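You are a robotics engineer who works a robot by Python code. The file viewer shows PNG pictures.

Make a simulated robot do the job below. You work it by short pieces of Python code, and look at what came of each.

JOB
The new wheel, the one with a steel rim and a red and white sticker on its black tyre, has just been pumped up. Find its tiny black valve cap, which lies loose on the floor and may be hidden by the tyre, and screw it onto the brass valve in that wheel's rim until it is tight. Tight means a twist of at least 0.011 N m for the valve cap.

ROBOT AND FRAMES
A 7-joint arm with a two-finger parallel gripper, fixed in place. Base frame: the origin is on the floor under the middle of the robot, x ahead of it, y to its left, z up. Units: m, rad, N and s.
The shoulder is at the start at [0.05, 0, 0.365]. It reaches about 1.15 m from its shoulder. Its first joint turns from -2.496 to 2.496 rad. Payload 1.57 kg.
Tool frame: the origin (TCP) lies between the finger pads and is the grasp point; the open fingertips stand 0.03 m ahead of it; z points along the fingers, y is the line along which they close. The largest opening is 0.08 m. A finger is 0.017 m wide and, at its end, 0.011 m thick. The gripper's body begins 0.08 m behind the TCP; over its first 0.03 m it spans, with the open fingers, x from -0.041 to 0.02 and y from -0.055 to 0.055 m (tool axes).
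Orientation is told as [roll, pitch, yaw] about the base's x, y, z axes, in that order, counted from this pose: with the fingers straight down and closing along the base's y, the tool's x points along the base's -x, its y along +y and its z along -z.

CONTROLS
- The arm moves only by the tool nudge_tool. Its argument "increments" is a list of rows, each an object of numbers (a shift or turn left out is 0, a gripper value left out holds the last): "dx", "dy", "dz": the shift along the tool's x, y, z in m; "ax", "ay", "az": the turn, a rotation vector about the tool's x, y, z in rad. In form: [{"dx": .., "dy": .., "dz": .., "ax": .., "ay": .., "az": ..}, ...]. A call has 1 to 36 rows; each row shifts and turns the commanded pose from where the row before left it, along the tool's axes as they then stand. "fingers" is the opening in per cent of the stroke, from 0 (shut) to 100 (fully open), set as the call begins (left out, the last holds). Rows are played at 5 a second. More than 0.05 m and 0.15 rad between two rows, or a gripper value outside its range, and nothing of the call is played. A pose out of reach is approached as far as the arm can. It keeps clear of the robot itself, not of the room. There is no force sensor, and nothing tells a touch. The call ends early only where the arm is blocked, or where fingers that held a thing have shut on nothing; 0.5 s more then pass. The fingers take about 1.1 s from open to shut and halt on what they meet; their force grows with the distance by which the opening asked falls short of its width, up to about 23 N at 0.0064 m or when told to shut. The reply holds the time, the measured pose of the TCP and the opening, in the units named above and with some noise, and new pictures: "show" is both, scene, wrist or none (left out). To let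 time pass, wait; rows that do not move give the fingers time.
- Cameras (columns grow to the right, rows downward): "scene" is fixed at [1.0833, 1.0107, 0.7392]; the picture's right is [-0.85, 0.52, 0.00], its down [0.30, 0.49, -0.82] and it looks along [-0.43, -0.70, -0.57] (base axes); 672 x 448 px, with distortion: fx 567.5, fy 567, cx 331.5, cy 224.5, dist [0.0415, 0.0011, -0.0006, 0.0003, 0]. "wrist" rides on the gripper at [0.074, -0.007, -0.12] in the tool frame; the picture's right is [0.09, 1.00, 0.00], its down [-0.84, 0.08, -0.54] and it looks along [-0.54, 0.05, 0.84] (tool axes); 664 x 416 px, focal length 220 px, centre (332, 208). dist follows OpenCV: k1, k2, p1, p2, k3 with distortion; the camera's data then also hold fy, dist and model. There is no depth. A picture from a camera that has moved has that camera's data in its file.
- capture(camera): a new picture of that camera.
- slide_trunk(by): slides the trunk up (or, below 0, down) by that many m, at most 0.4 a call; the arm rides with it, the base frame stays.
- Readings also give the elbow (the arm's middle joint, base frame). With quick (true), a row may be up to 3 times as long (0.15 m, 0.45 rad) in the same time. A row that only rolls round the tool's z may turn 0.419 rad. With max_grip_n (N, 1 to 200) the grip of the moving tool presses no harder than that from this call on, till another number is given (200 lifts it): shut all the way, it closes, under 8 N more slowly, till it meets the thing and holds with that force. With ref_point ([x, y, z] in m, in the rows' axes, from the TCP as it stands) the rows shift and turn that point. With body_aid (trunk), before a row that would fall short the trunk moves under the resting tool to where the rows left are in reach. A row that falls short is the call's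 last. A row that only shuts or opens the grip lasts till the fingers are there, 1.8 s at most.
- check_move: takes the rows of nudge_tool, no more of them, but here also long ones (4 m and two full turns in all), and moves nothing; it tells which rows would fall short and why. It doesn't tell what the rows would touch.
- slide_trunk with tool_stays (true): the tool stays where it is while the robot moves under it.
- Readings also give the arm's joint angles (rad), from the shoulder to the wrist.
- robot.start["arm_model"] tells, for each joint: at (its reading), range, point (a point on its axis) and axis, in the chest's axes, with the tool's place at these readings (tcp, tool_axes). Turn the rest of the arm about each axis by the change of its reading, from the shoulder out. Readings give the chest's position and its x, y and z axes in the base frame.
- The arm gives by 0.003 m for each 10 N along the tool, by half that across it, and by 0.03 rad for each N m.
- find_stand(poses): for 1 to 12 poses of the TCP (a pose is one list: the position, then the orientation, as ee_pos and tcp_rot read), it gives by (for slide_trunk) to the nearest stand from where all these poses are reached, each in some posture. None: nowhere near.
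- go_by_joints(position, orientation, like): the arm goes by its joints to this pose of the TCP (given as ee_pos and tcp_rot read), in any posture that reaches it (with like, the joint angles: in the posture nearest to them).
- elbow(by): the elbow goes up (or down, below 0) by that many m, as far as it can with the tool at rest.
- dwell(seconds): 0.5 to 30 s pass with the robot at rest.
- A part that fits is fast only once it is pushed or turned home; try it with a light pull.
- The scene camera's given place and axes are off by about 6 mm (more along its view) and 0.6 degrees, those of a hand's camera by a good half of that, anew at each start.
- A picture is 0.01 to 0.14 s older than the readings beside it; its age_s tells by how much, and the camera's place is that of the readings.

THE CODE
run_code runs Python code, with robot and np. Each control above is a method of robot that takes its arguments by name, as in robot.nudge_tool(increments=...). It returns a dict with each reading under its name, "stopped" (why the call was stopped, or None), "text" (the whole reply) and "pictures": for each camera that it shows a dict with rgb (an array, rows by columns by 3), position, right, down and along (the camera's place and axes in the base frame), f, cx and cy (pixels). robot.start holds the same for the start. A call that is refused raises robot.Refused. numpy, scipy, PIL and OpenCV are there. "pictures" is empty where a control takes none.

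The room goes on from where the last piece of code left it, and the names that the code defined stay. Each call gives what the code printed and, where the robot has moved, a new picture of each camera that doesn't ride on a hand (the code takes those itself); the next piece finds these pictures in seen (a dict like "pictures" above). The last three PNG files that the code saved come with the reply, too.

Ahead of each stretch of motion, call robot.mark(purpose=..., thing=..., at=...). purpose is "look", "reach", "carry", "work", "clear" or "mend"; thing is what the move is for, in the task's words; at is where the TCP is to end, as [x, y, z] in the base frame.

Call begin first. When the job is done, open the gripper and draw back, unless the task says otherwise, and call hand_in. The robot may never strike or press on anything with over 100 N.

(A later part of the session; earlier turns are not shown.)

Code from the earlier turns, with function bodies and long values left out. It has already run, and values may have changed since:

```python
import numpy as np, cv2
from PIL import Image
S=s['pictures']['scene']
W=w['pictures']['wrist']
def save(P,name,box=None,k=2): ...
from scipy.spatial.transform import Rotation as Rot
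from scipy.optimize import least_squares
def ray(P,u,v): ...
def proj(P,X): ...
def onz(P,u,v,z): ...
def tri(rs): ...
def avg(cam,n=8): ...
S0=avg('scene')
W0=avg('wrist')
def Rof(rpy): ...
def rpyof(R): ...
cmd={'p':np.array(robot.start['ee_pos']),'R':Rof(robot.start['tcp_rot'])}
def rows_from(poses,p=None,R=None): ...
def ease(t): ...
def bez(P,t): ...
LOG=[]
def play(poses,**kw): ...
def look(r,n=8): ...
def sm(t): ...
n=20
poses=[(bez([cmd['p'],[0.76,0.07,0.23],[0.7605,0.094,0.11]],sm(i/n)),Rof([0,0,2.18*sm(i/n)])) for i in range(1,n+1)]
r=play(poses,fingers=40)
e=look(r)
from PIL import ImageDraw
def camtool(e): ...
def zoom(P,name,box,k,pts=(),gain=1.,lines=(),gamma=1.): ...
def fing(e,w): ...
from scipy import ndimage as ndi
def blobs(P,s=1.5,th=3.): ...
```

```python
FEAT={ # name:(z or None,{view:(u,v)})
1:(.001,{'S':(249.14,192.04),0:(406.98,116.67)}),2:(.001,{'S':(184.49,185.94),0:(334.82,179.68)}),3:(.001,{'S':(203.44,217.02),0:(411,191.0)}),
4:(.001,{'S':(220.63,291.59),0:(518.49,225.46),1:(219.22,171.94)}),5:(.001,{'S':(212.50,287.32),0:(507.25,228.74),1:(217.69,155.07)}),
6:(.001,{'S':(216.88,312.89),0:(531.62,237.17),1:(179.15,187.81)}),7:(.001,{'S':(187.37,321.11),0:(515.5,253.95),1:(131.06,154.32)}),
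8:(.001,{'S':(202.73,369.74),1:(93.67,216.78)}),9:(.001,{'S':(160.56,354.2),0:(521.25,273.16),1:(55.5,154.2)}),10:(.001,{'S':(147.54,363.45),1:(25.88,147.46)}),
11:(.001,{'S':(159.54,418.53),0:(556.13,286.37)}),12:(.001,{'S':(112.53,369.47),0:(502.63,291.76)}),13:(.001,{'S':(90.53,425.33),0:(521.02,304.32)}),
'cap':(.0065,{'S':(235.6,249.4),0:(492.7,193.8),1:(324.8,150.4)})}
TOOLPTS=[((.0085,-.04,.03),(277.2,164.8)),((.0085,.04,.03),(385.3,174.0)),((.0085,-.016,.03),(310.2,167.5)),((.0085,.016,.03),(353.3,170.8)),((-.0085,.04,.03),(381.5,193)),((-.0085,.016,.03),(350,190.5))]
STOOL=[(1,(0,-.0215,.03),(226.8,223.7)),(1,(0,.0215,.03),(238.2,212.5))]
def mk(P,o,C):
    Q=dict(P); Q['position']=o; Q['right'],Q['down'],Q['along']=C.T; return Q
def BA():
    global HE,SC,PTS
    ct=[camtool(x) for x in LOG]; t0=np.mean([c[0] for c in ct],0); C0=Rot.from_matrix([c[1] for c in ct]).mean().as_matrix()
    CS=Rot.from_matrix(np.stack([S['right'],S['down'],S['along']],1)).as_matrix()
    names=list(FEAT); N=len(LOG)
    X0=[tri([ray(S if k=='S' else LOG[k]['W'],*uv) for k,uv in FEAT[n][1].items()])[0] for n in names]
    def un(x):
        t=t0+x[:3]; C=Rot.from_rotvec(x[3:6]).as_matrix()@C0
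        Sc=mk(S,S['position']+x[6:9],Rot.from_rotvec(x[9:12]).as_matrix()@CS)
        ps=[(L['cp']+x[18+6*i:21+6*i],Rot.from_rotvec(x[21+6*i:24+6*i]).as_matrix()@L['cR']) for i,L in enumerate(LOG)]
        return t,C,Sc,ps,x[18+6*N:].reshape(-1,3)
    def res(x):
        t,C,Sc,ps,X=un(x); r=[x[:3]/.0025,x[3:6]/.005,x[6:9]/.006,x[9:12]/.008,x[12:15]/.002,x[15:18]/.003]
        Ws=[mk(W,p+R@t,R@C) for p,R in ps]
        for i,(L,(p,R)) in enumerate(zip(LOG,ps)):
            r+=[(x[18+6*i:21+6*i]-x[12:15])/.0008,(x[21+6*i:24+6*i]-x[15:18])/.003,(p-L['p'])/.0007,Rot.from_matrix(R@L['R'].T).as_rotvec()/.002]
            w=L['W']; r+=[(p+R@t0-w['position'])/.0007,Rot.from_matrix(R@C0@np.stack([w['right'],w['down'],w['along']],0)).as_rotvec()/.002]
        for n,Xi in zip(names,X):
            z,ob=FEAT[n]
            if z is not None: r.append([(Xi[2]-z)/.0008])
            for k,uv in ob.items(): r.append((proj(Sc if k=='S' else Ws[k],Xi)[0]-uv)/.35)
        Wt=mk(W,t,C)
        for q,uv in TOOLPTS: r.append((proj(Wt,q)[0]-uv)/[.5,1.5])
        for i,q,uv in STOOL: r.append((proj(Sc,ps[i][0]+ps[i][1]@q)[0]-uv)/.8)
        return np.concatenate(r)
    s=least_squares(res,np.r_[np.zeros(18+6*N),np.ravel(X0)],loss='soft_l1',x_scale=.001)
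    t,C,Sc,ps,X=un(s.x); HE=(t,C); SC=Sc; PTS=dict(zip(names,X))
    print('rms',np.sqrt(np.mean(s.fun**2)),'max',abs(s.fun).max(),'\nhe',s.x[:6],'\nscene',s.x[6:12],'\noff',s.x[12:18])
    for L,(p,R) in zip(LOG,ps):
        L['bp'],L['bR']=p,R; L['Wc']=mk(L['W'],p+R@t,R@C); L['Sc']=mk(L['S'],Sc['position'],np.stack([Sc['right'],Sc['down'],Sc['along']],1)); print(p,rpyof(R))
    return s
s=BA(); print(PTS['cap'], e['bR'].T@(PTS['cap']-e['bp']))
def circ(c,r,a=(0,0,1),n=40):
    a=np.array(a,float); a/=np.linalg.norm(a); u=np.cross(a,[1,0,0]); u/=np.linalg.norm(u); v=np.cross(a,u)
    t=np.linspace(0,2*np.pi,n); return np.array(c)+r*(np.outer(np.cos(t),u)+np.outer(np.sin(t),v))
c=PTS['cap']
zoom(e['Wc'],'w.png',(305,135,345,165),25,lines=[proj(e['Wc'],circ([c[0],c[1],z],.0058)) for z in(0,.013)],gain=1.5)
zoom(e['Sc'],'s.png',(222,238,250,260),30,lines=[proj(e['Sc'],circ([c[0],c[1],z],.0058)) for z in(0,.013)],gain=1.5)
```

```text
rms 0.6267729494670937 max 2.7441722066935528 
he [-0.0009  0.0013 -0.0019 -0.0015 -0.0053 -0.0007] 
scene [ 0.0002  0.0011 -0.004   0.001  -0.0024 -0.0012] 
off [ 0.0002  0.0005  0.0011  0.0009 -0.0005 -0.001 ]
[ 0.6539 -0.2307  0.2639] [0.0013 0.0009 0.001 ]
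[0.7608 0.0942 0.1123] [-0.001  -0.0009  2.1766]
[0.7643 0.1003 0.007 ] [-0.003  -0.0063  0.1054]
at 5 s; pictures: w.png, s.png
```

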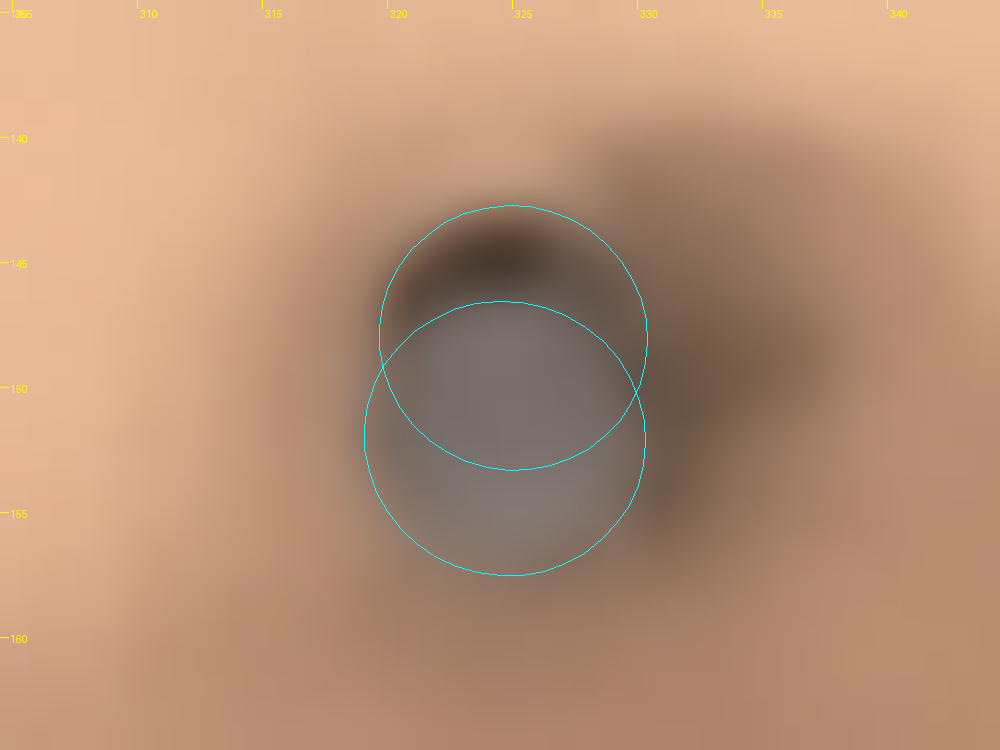

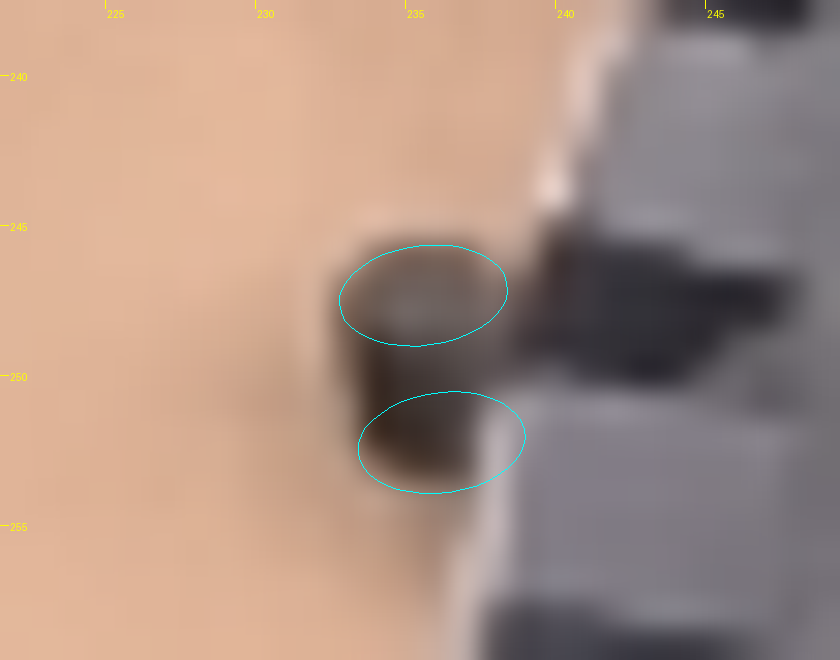

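```python
tgt=np.array([0.7640,0.1001,0.035]); n=7
poses=[(bez([cmd['p'],[tgt[0],tgt[1],0.075],tgt],ease(i/n)),cmd['R']) for i in range(1,n+1)]
robot.mark(purpose='reach',thing='valve cap',at=[0.764,0.1,0.034])
r=play(poses,fingers=30)
e=look(r)
def wcam(e,p=None,R=None):
    p=e['p'] if p is None else p; R=e['R'] if R is None else R
    return mk(e['W'],p+R@HE[0],R@HE[1])
Wc=wcam(e)
zoom(Wc,'w.png',(295,150,370,215),14,proj(Wc,fing(e,.024)),lines=[proj(Wc,circ([c[0],c[1],z],.0058)) for z in(0,.013)],gain=1.3)
zoom(e['S'],'s.png',(210,215,260,270),18,gain=1.2)
save(e['W'],'w2.png')
```

```text
clock: 7.1
ee_pos: [0.7626, 0.0998, 0.0373]
tcp_rot: [0.002, -0.002, 2.176]
gripper_width: 0.0239
joint angles: [0.103, 0.6, -0.162, 0.044, -0.077, 0.393, -1.934]
elbow: [0.5635, 0.0469, 0.4253]
joints allow a turn about the tool's z of: [5.061, -1.047]
trunk travel left (down, up): [-0.085, 0.125]
chest position: [0.0028, -0.0006, 0.4502]
chest axes: [[1.0, 0.0001, -0.0035], [-0.0001, 1.0, -0.0013], [0.0035, 0.0013, 1.0]]
cmd [0.764  0.1001 0.035 ] [0.   0.   2.18] stopped None
at 7 s; pictures: scene, w.png, s.png, w2.png
```

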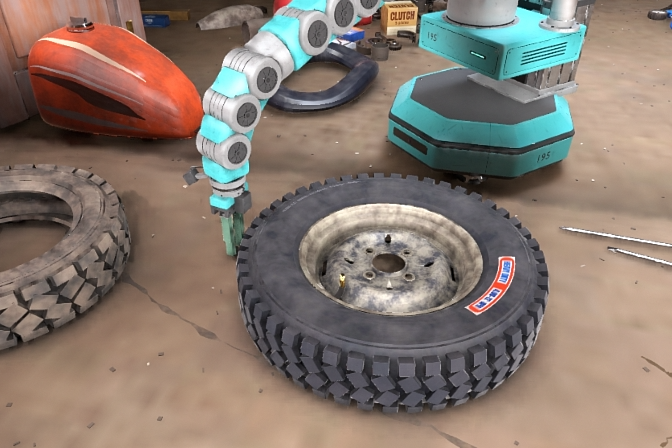

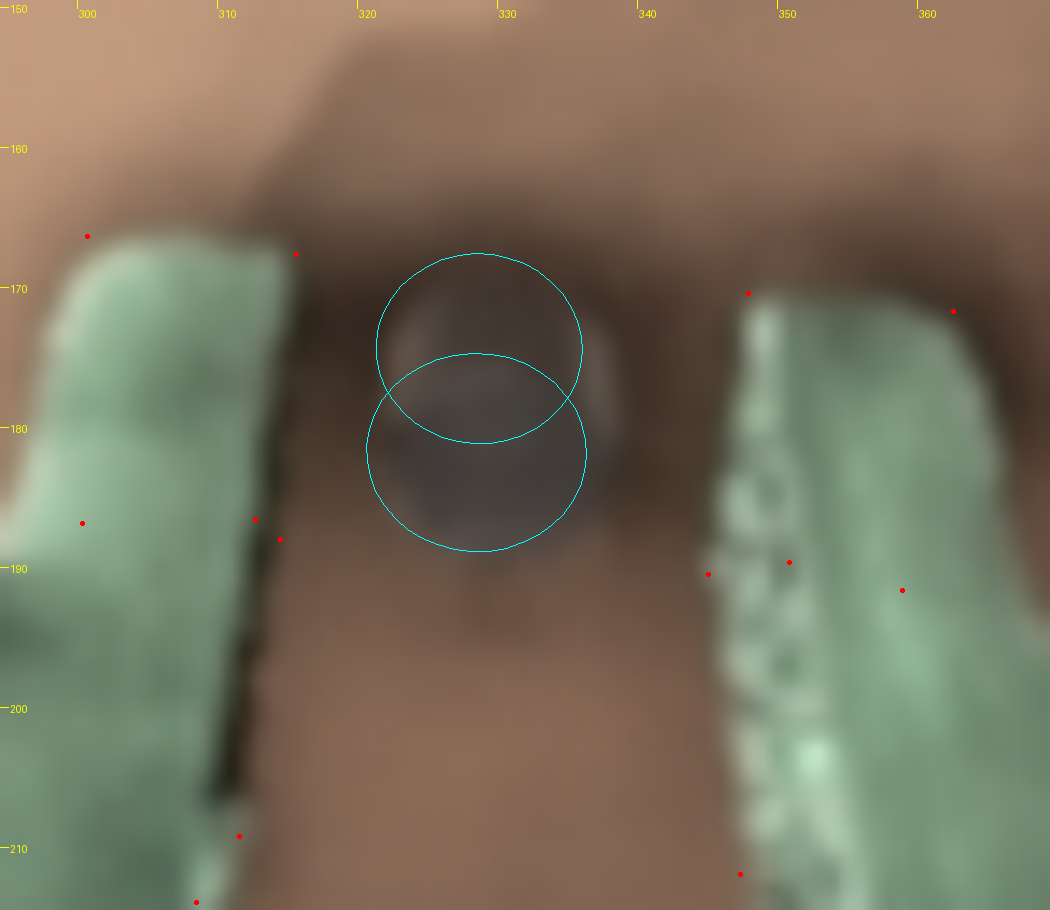

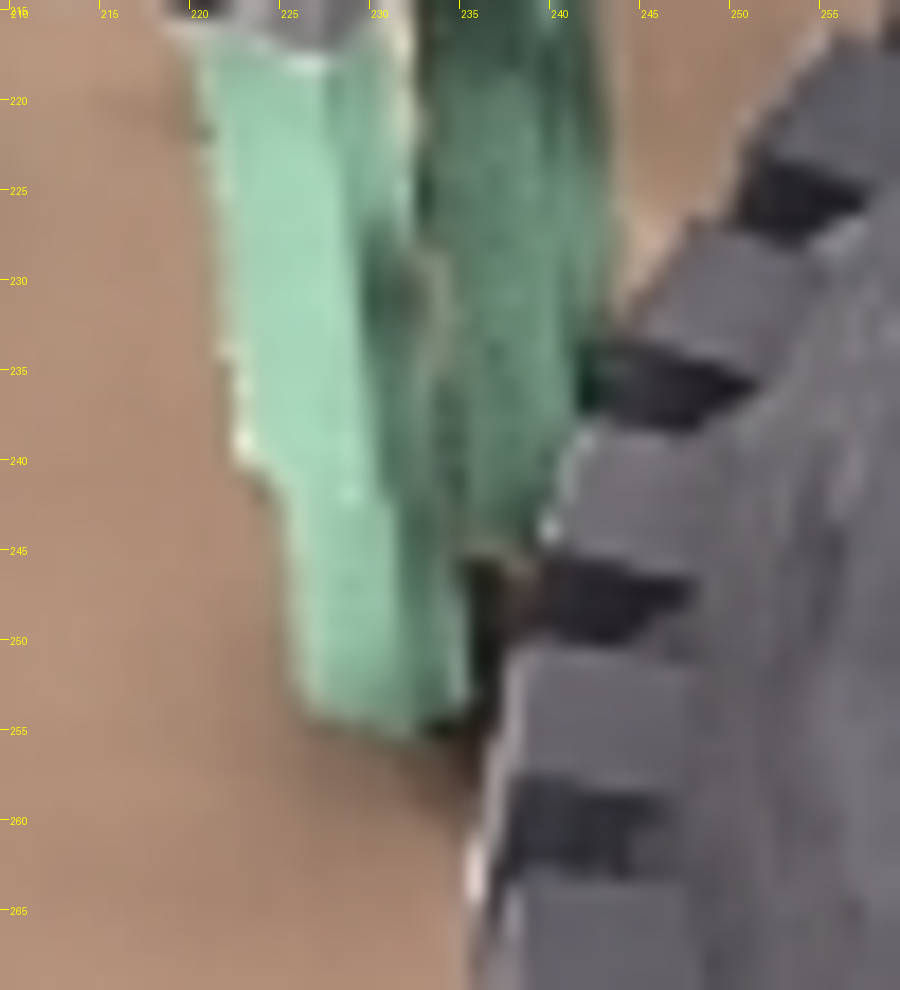

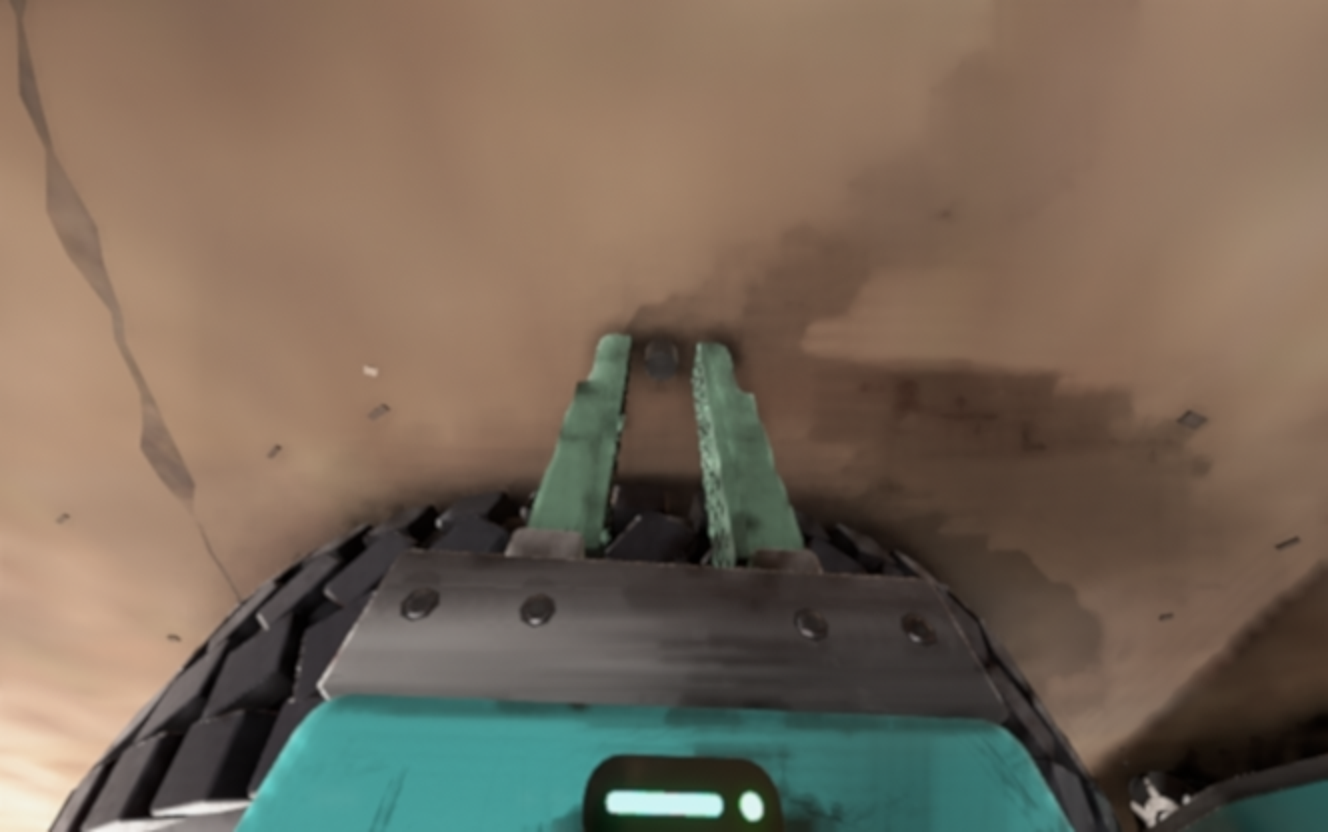

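```python
r=play([(cmd['p']+[0,0,-0.0035],cmd['R'])])
r=play([(cmd['p'],cmd['R'])],fingers=0,max_grip_n=7)
e=look(r)
Wc=wcam(e)
zoom(Wc,'w.png',(295,150,370,215),14,gain=1.5)
zoom(e['S'],'s.png',(210,215,260,270),18,gain=1.2)
```

```text
clock: 8.5
ee_pos: [0.7645, 0.1007, 0.0347]
tcp_rot: [0.002, -0.001, 2.176]
gripper_width: 0.0239
joint angles: [0.054, 0.597, -0.131, 0.049, -0.061, 0.387, -1.951]
elbow: [0.566, 0.055, 0.4249]
joints allow a turn about the tool's z of: [5.061, -1.047]
trunk travel left (down, up): [-0.085, 0.125]
chest position: [0.0012, 0.0002, 0.4487]
chest axes: [[1.0, 0.0001, -0.0035], [-0.0001, 1.0, -0.0013], [0.0035, 0.0013, 1.0]]
cmd [0.764  0.1001 0.0315] [0.   0.   2.18] stopped None
clock: 10.8
ee_pos: [0.7634, 0.1, 0.0329]
tcp_rot: [0.002, -0.002, 2.176]
gripper_width: 0.0113
joint angles: [0.056, 0.599, -0.131, 0.047, -0.061, 0.389, -1.953]
elbow: [0.5655, 0.0552, 0.4229]
joints allow a turn about the tool's z of: [5.061, -1.047]
trunk travel left (down, up): [-0.085, 0.125]
chest position: [0.0012, 0.0002, 0.4487]
chest axes: [[1.0, 0.0, -0.0035], [0.0, 1.0, -0.0013], [0.0035, 0.0013, 1.0]]
cmd [0.764  0.1001 0.0315] [0.   0.   2.18] stopped None
at 11 s; pictures: scene, w.png, s.png
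```

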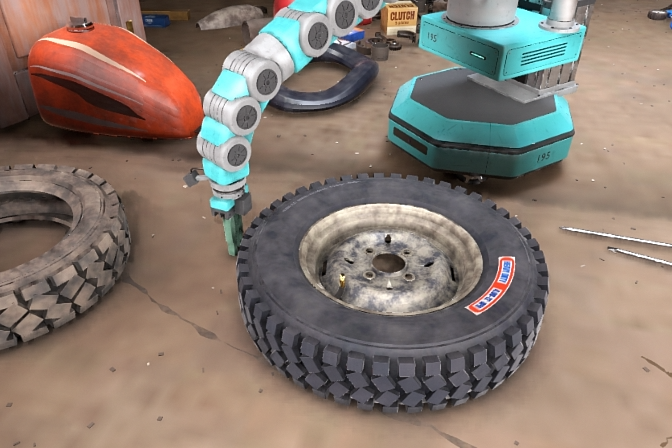

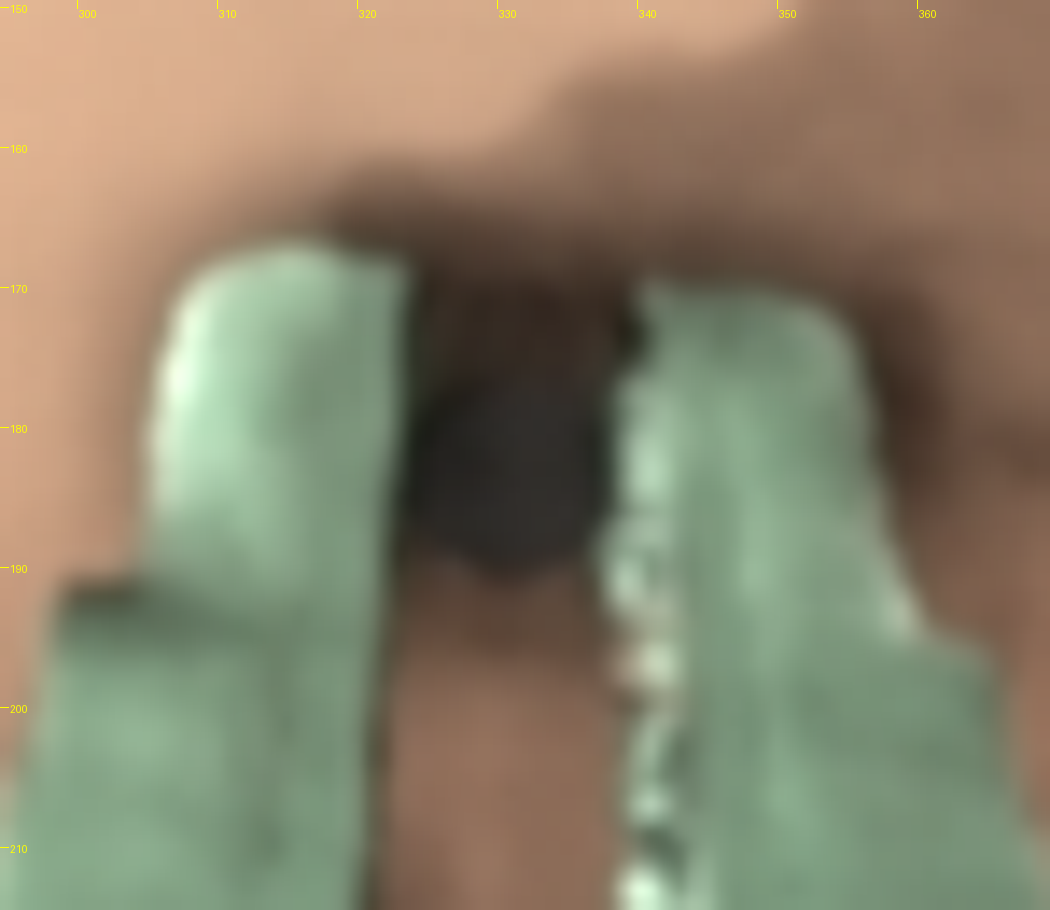

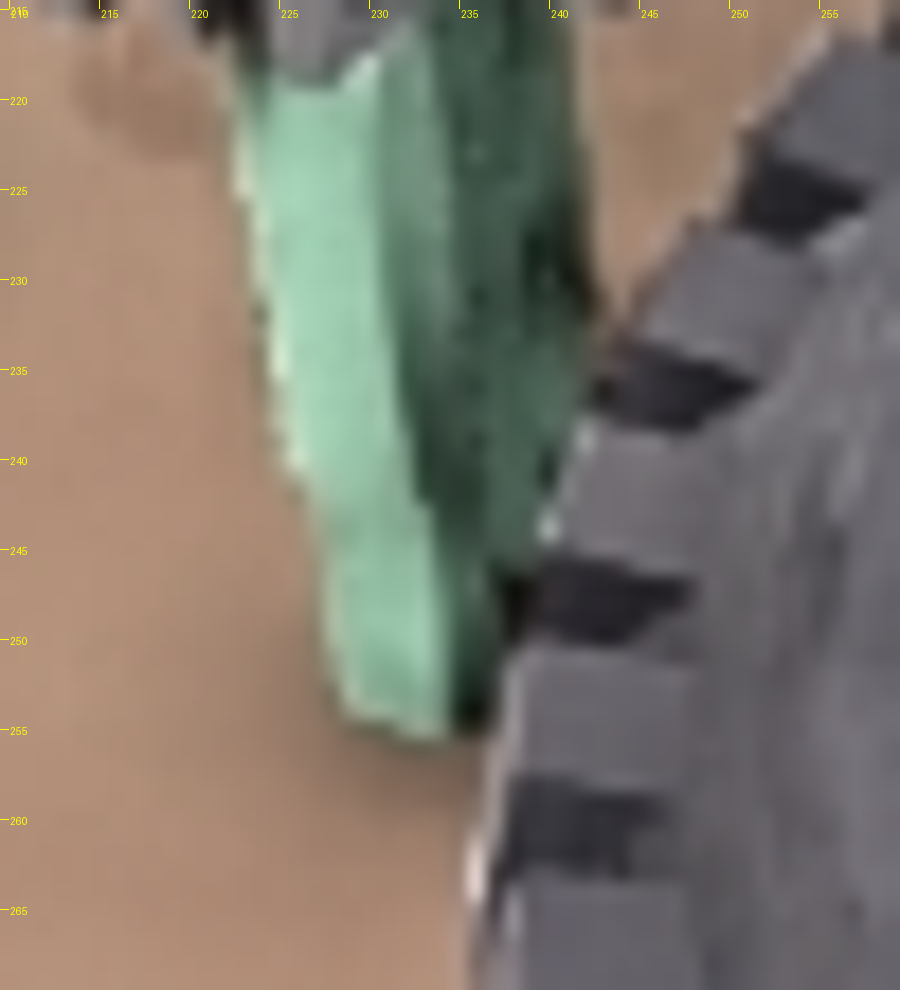

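```python
for z in (.09,.1,.11,.12): print(onz(SC,342.0,274.3,z))
n=16; p0=cmd['p'].copy(); tgt=np.array([0.683,0.372,0.192])
poses=[(bez([p0,p0+[0.004,-0.008,0.2],[0.75,0.13,0.25],tgt],sm(i/n)),Rof([0,0,2.18+(2.95-2.18)*ease(np.clip((i/n-.25)/.75,0,1))])) for i in range(1,n+1)]
for p,R in poses: print(p,np.hypot(p[0]-.572,p[1]-.372))
rows=rows_from(poses); print(max(np.linalg.norm([r['dx'],r['dy'],r['dz']]) for r in rows))
ck=robot.check_move(increments=rows)['text']; print(ck)
if 'every row' in ck:
    robot.mark(purpose='carry',thing='valve cap',at=[0.68,0.385,0.145])
    r=play(poses); e=look(r,16)
    save(e['W'],'w2.png'); zoom(e['W'],'w.png',(280,120,380,210),11); zoom(e['S'],'s.png',(310,220,380,300),12)
```

```text
[0.6703 0.3672 0.09  ]
[0.6767 0.3772 0.1   ]
[0.6831 0.3872 0.11  ]
[0.6895 0.3972 0.12  ]
[0.7643 0.0995 0.05  ] 0.3335423843887887
[0.7645 0.0991 0.0739] 0.3339393807262664
[0.7644 0.0997 0.1007] 0.3334353060126254
[0.7637 0.1018 0.1281] 0.33129218575850106
[0.7621 0.1063 0.1539] 0.32669522383322674
[0.7594 0.1141 0.1766] 0.318829102867415
[0.7555 0.1259 0.195 ] 0.3069820397121867
[0.7501 0.1423 0.2085] 0.29067267780959394
[0.7434 0.1637 0.2169] 0.2697913466981475
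[0.7354 0.1898 0.2205] 0.24474541951388967
[0.7263 0.22   0.22  ] 0.2165974441090642
[0.7166 0.2532 0.2163] 0.1871779135812317
[0.7068 0.2874 0.2106] 0.15911573167644244
[0.6974 0.3204 0.2038] 0.1355894291838637
[0.6892 0.3496 0.1973] 0.11935870909224439
[0.683 0.372 0.192] 0.1110000000000001
0.036091730460922726
every row is in reach
clock: 14.4
ee_pos: [0.6812, 0.3726, 0.193]
tcp_rot: [0.003, 0.001, 2.952]
gripper_width: 0.0113
joint angles: [-0.056, 0.534, -0.326, 0.017, -0.021, 0.49, -2.243]
elbow: [0.5049, 0.2239, 0.5303]
joints allow a turn about the tool's z of: [5.585, -0.698]
trunk travel left (down, up): [-0.085, 0.125]
chest position: [0.0016, 0.001, 0.4493]
chest axes: [[1.0, -0.0001, -0.003], [0.0001, 1.0, -0.0026], [0.003, 0.0026, 1.0]]
cmd [0.683 0.372 0.192] [0.   0.   2.95] stopped None
at 14 s; pictures: scene, w2.png, w.png, s.png
```

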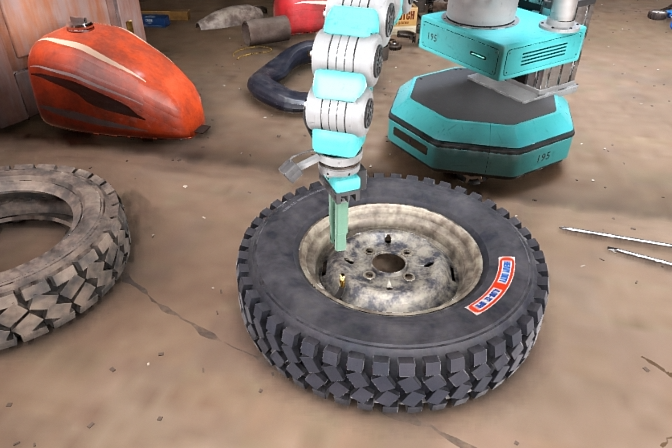

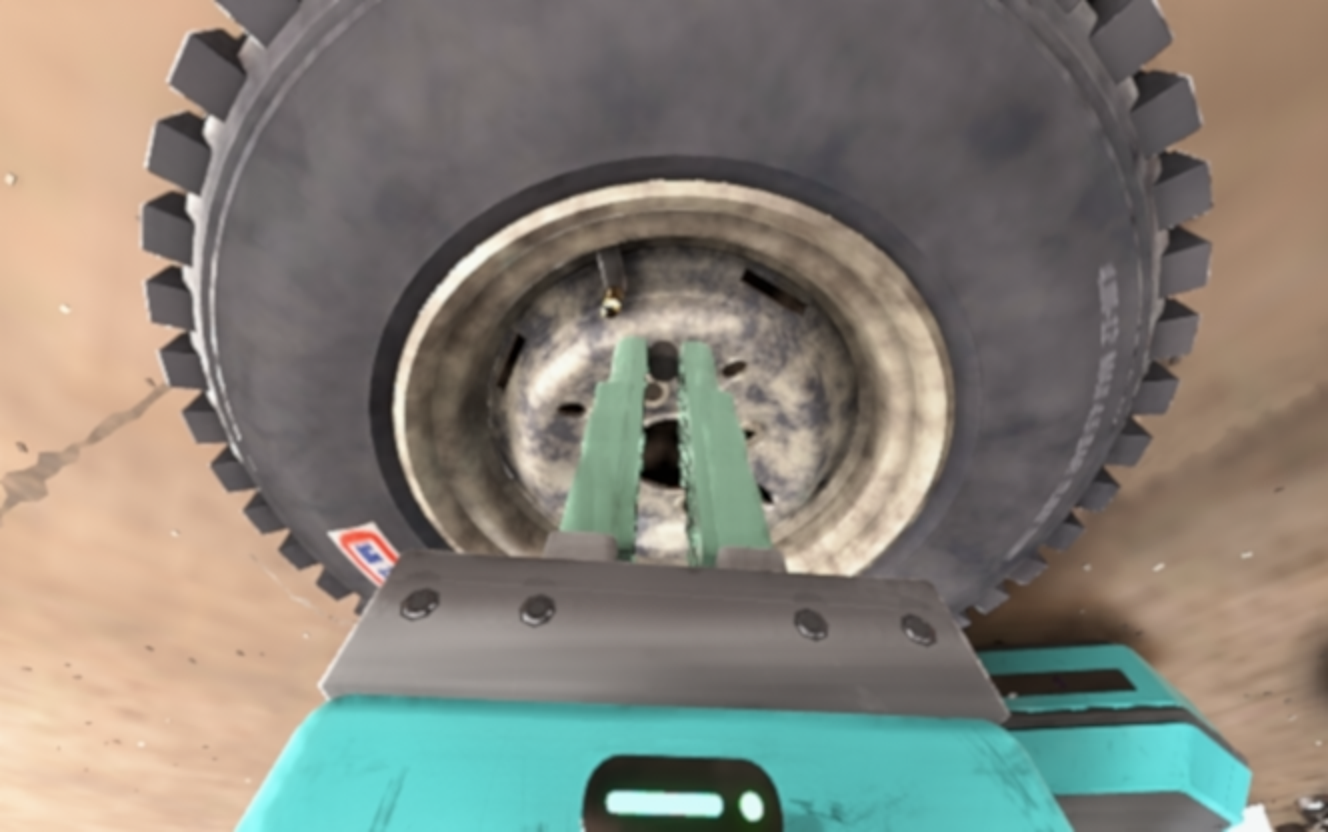

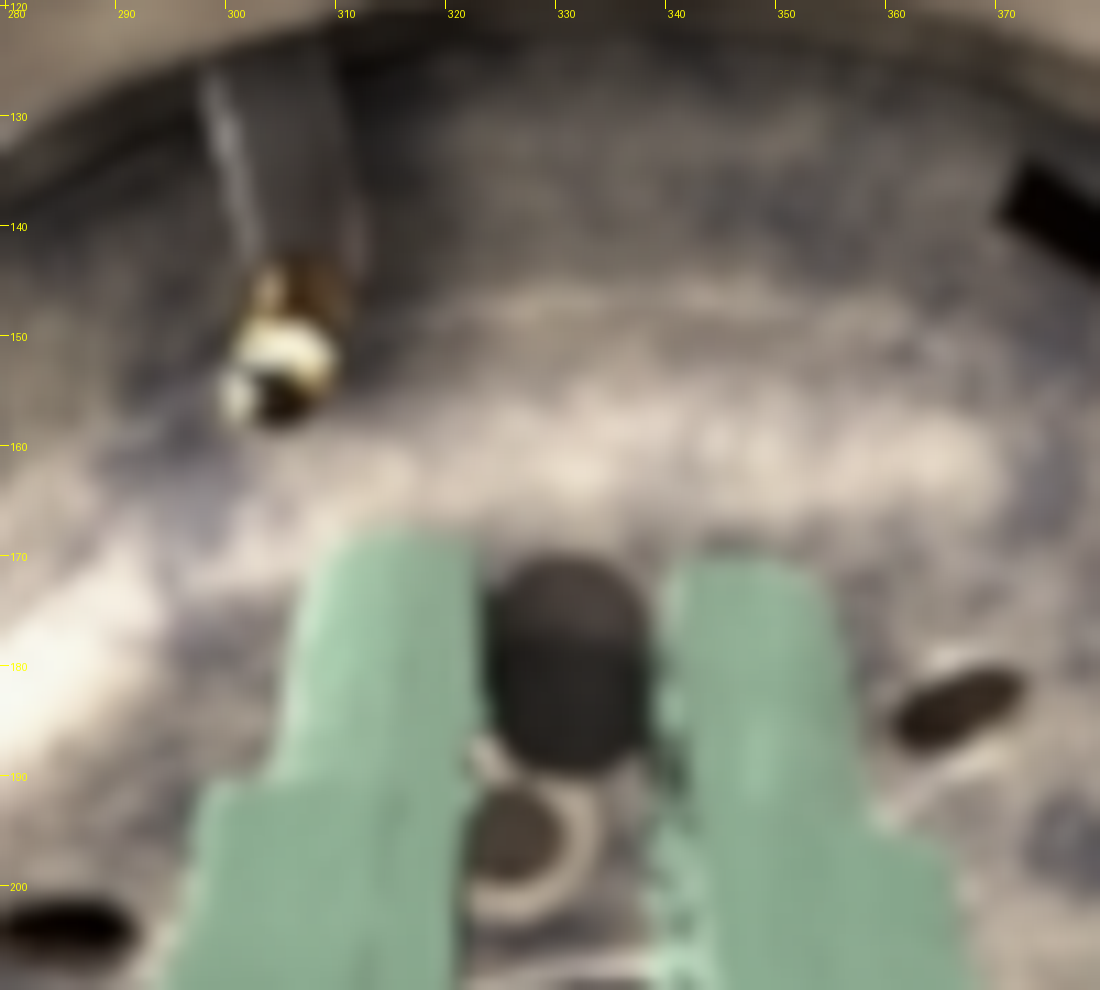

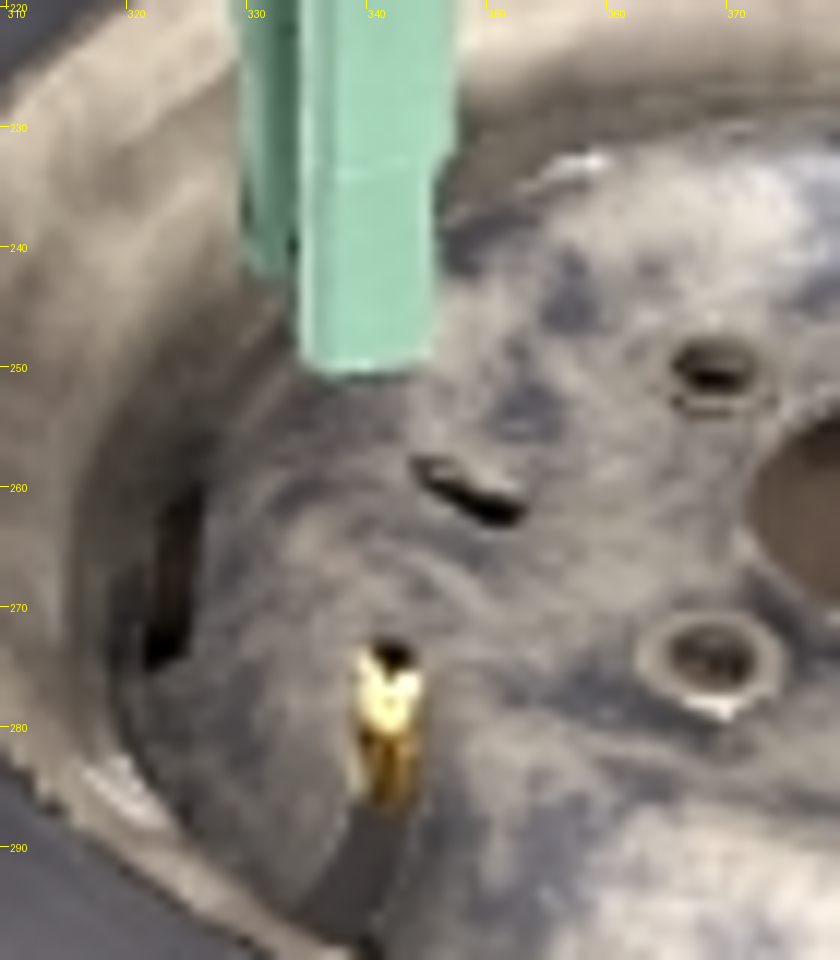

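```python
def cent(P,u,v,sg,s=1.5,w=3):
    g=P['rgbf'].mean(2); A=-sg*ndi.gaussian_laplace(g,s)*s*s
    u,v=int(round(u)),int(round(v)); 
    if not(12<u<g.shape[1]-12 and 12<v<g.shape[0]-12): return None
    a=A[v-w:v+w+1,u-w:u+w+1]; j,i=np.unravel_index(a.argmax(),a.shape)
    if a.max()<5: return None
    u,v=u-w+i,v-w+j; pt=g[v-7:v+8,u-7:u+8]; ring=np.r_[pt[0],pt[-1],pt[:,0],pt[:,-1]]
    c=P['rgbf'][v-7,u-7]
    if ring.std()>9 or c[0]/(c[2]+1)<1.15: return None
    d=sg*(pt-np.median(ring)); d=np.clip(d-.35*d[7,7],0,None); lab,_=ndi.label(d>0)
    if lab[7,7]==0: return None
    cy,cx=ndi.center_of_mass(d*(lab==lab[7,7])); return (u-7+cx,v-7+cy)
for i in (2,3,4):
    Wc=wcam(LOG[i])
    for n_ in range(1,14):
        q=proj(Wc,PTS[n_])[0]
        if (PTS[n_]-Wc['position'])@Wc['along']<=0: continue
        m=cent(Wc,*q,1 if n_ in(2,3,5,10) else -1)
        if m: FEAT[n_][1][i]=m; print(i,n_,q,np.array(m)-q)
FEAT['cap'][1][2]=(330.3,178.8)
FEAT['tip']=(None,{'S':(342.2,274.0),4:(304.7,155.4)})
FEAT['lug']=(None,{'S':(368.6,274.0),4:(326.3,195.8)})
FEAT['slot']=(None,{'S':(348.4,260.3),4:(366.6,183.7)})
STOOL.append((4,(0,-.0112,.03),(340.0,248.4)))
s=BA(); print(PTS['cap'],PTS['tip'],PTS['lug'])
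for n_ in('tip','lug','slot'): print(proj(e['Wc'],PTS[n_])-FEAT[n_][1][4],proj(SC,PTS[n_])-FEAT[n_][1]['S'])
V=PTS['tip']
print('base',tri([ray(SC,342,285.6),ray(e['Wc'],307,146.5)]))
L=[circ(V-[0,0,h],.004) for h in(0,.024)]
zoom(e['Wc'],'w.png',(288,130,323,165),28,lines=[proj(e['Wc'],l) for l in L],gamma=.8)
zoom(e['Sc'],'s.png',(327,265,357,295),30,lines=[proj(e['Sc'],l) for l in L],gamma=.8)
Wt=mk(e['W'],*HE)
zoom(Wt,'c.png',(313,162,348,197),28,lines=[proj(Wt,circ([0,0,z],.0057)) for z in(.0333,.0203)],gamma=.8)
```

```text
2 4 [186.1769 205.1552] [ 3.1417 -0.0846]
2 5 [182.0837 183.909 ] [2.6835 1.2826]
2 6 [134.7483 224.1893] [2.5286 0.645 ]
2 7 [ 63.2931 183.4476] [ 2.9749 -0.1363]
2 8 [ 28.59   258.0369] [3.0329 0.2622]
3 4 [184.3259 208.3452] [ 2.1714 -0.7495]
3 5 [180.0237 186.888 ] [1.976  0.3322]
3 6 [132.0892 227.5334] [ 2.2018 -0.5341]
3 7 [ 58.8402 186.4146] [3.0121 0.6288]
3 8 [ 24.5095 261.5775] [ 2.4084 -0.2538]
rms 0.6645195683045053 max 3.5413053819362568 
he [-0.0006  0.0017 -0.0023 -0.0011 -0.0056 -0.0019] 
scene [-0.0006  0.0022 -0.0019  0.0024 -0.0009  0.0005] 
off [-0.0005  0.0003  0.0016  0.0002  0.0007 -0.0015]
[ 0.6537 -0.2307  0.2639] [0.0011 0.0013 0.001 ]
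[0.7601 0.094  0.1122] [-0.0001 -0.001   2.1772]
[0.7634 0.1002 0.0373] [ 0.0018 -0.002   2.1763]
[0.7635 0.1004 0.0332] [ 0.0016 -0.0018  2.1759]
[0.6816 0.3722 0.1933] [0.002  0.0009 2.9515]
[0.7637 0.1003 0.0069] [0.6872 0.3959 0.1197] [0.6224 0.3837 0.0834]
[[-0.0117  0.0812]] [[-0.1449  0.0673]]
[[ 0.0061 -0.2938]] [[ 0.395  -0.2461]]
[[-0.0022  0.0287]] [[-0.0384  0.0248]]
base (array([0.6873, 0.3961, 0.0942]), [np.float64(0.00018812583004051923), np.float64(0.00018812583004065226)])
at 14 s; pictures: w.png, s.png, c.png
```

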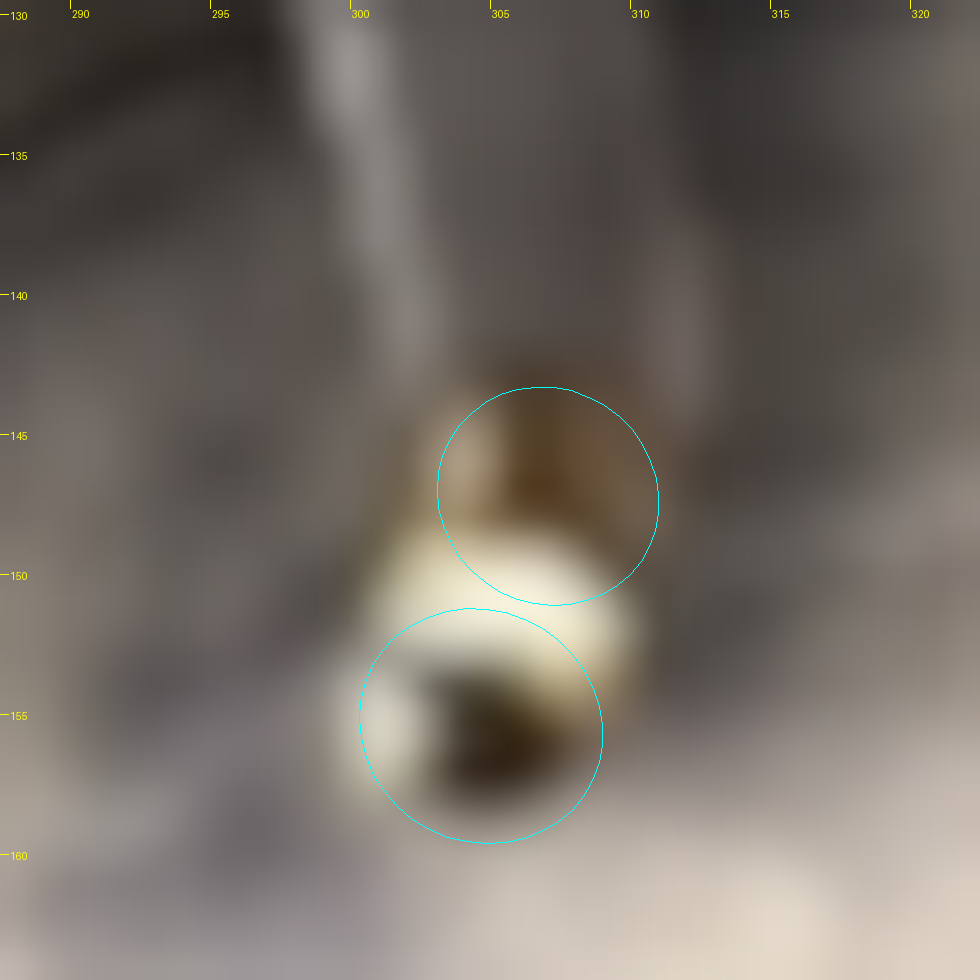

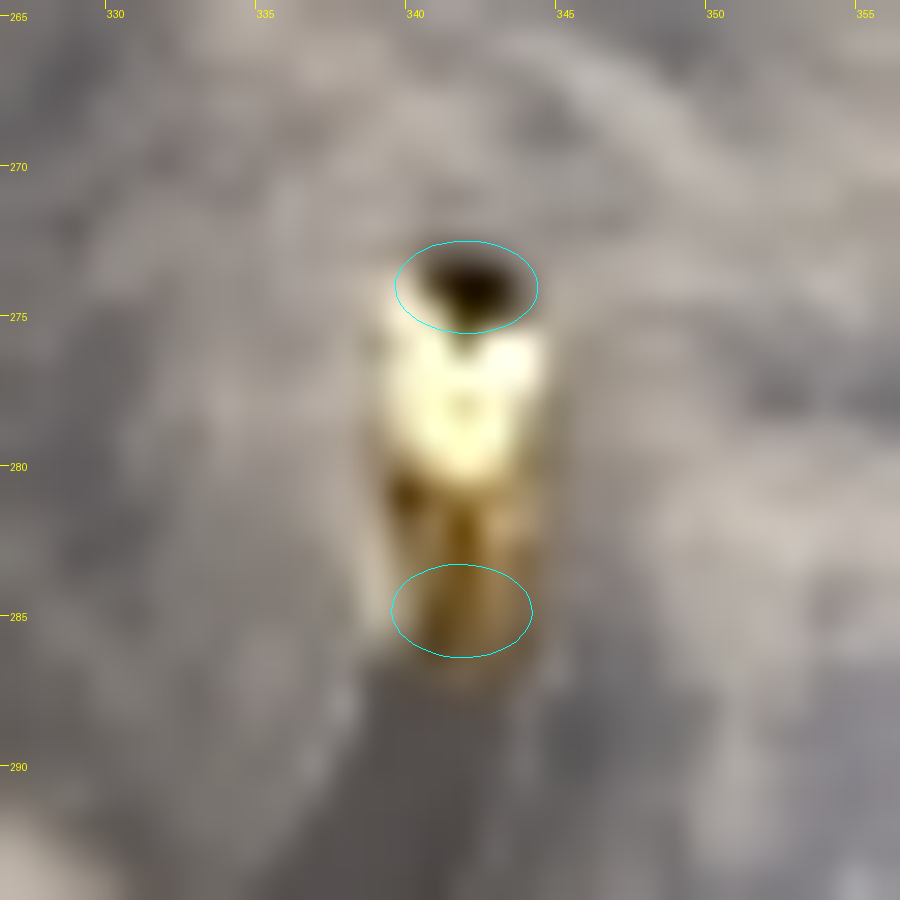

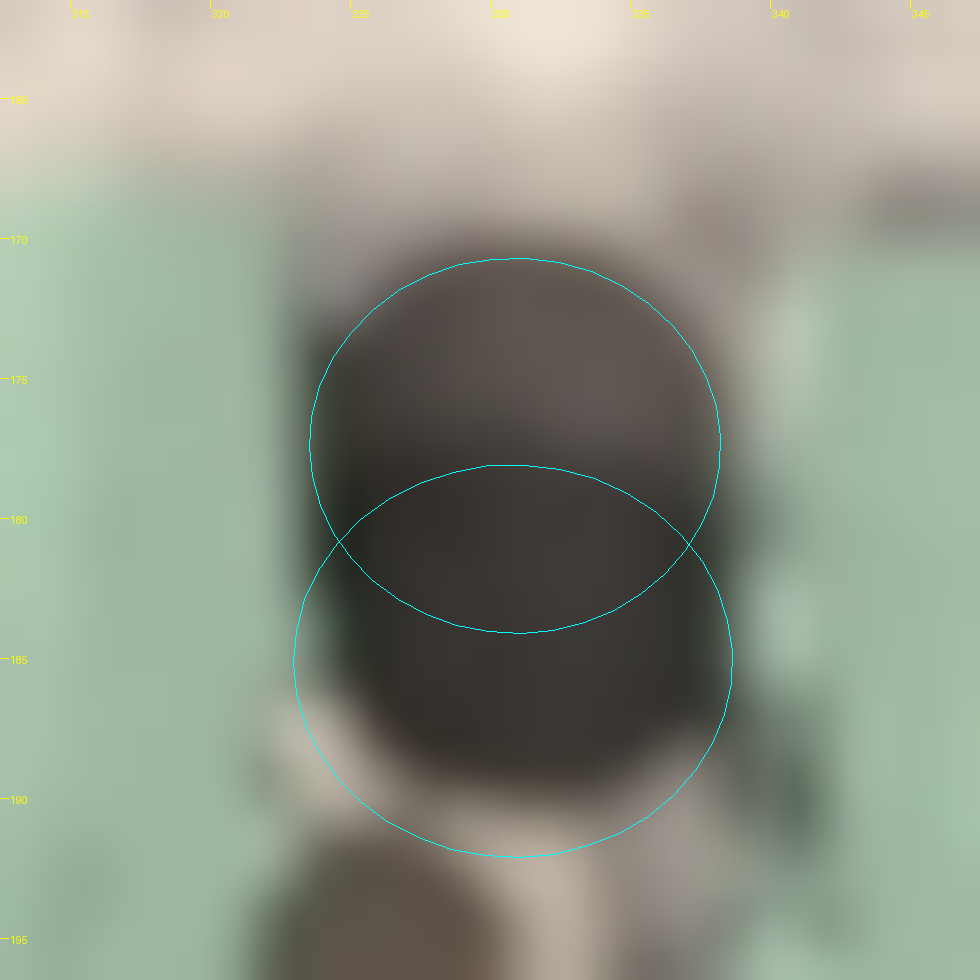

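```python
off=e['bp']-e['cp']; print(off)
Rt=Rof([0,0,3.55]); capt=np.array([0.0004,0.0002,0.0333])
tgt=V+[0,0,0.020]-Rt@capt-off
n=6;p0=cmd['p'].copy()
poses=[(bez([p0,[tgt[0],tgt[1],p0[2]-.004],tgt],sm(i/n)),Rof([0,0,2.95+.6*sm(i/n)])) for i in range(1,n+1)]
ck=robot.check_move(increments=rows_from(poses))['text']; print(ck)
if 'every row' in ck:
    robot.mark(purpose='carry',thing='valve cap',at=[0.687,0.396,0.15])
    r=play(poses); e=look(r,16); Wc=wcam(e); Wt=mk(e['W'],*HE)
    zoom(Wc,'w.png',(308,145,354,197),20,lines=[proj(Wc,l) for l in L]+[proj(Wt,circ([0,0,z],.0057)) for z in(.0333,)],gamma=.8)
    zoom(e['W'],'w2.png',(270,110,400,230),8); zoom(e['S'],'s.png',(320,240,365,295),18)
```

```text
[-0.0014  0.0002  0.0013]
every row is in reach
clock: 15.9
ee_pos: [0.6876, 0.3967, 0.1726]
tcp_rot: [0.002, 0.003, -2.731]
gripper_width: 0.0113
joint angles: [-0.192, 0.564, -0.25, -0.017, -0.059, 0.508, -2.861]
elbow: [0.5075, 0.248, 0.4952]
joints allow a turn about the tool's z of: [6.109, 0.0]
trunk travel left (down, up): [-0.085, 0.125]
chest position: [0.0012, 0.0003, 0.4457]
chest axes: [[1.0, 0.0001, -0.0031], [-0.0001, 1.0, -0.0029], [0.0031, 0.0029, 1.0]]
cmd [0.6882 0.3957 0.1717] [ 0.      0.     -2.7332] stopped None
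at 16 s; pictures: scene, w.png, w2.png, s.png
```

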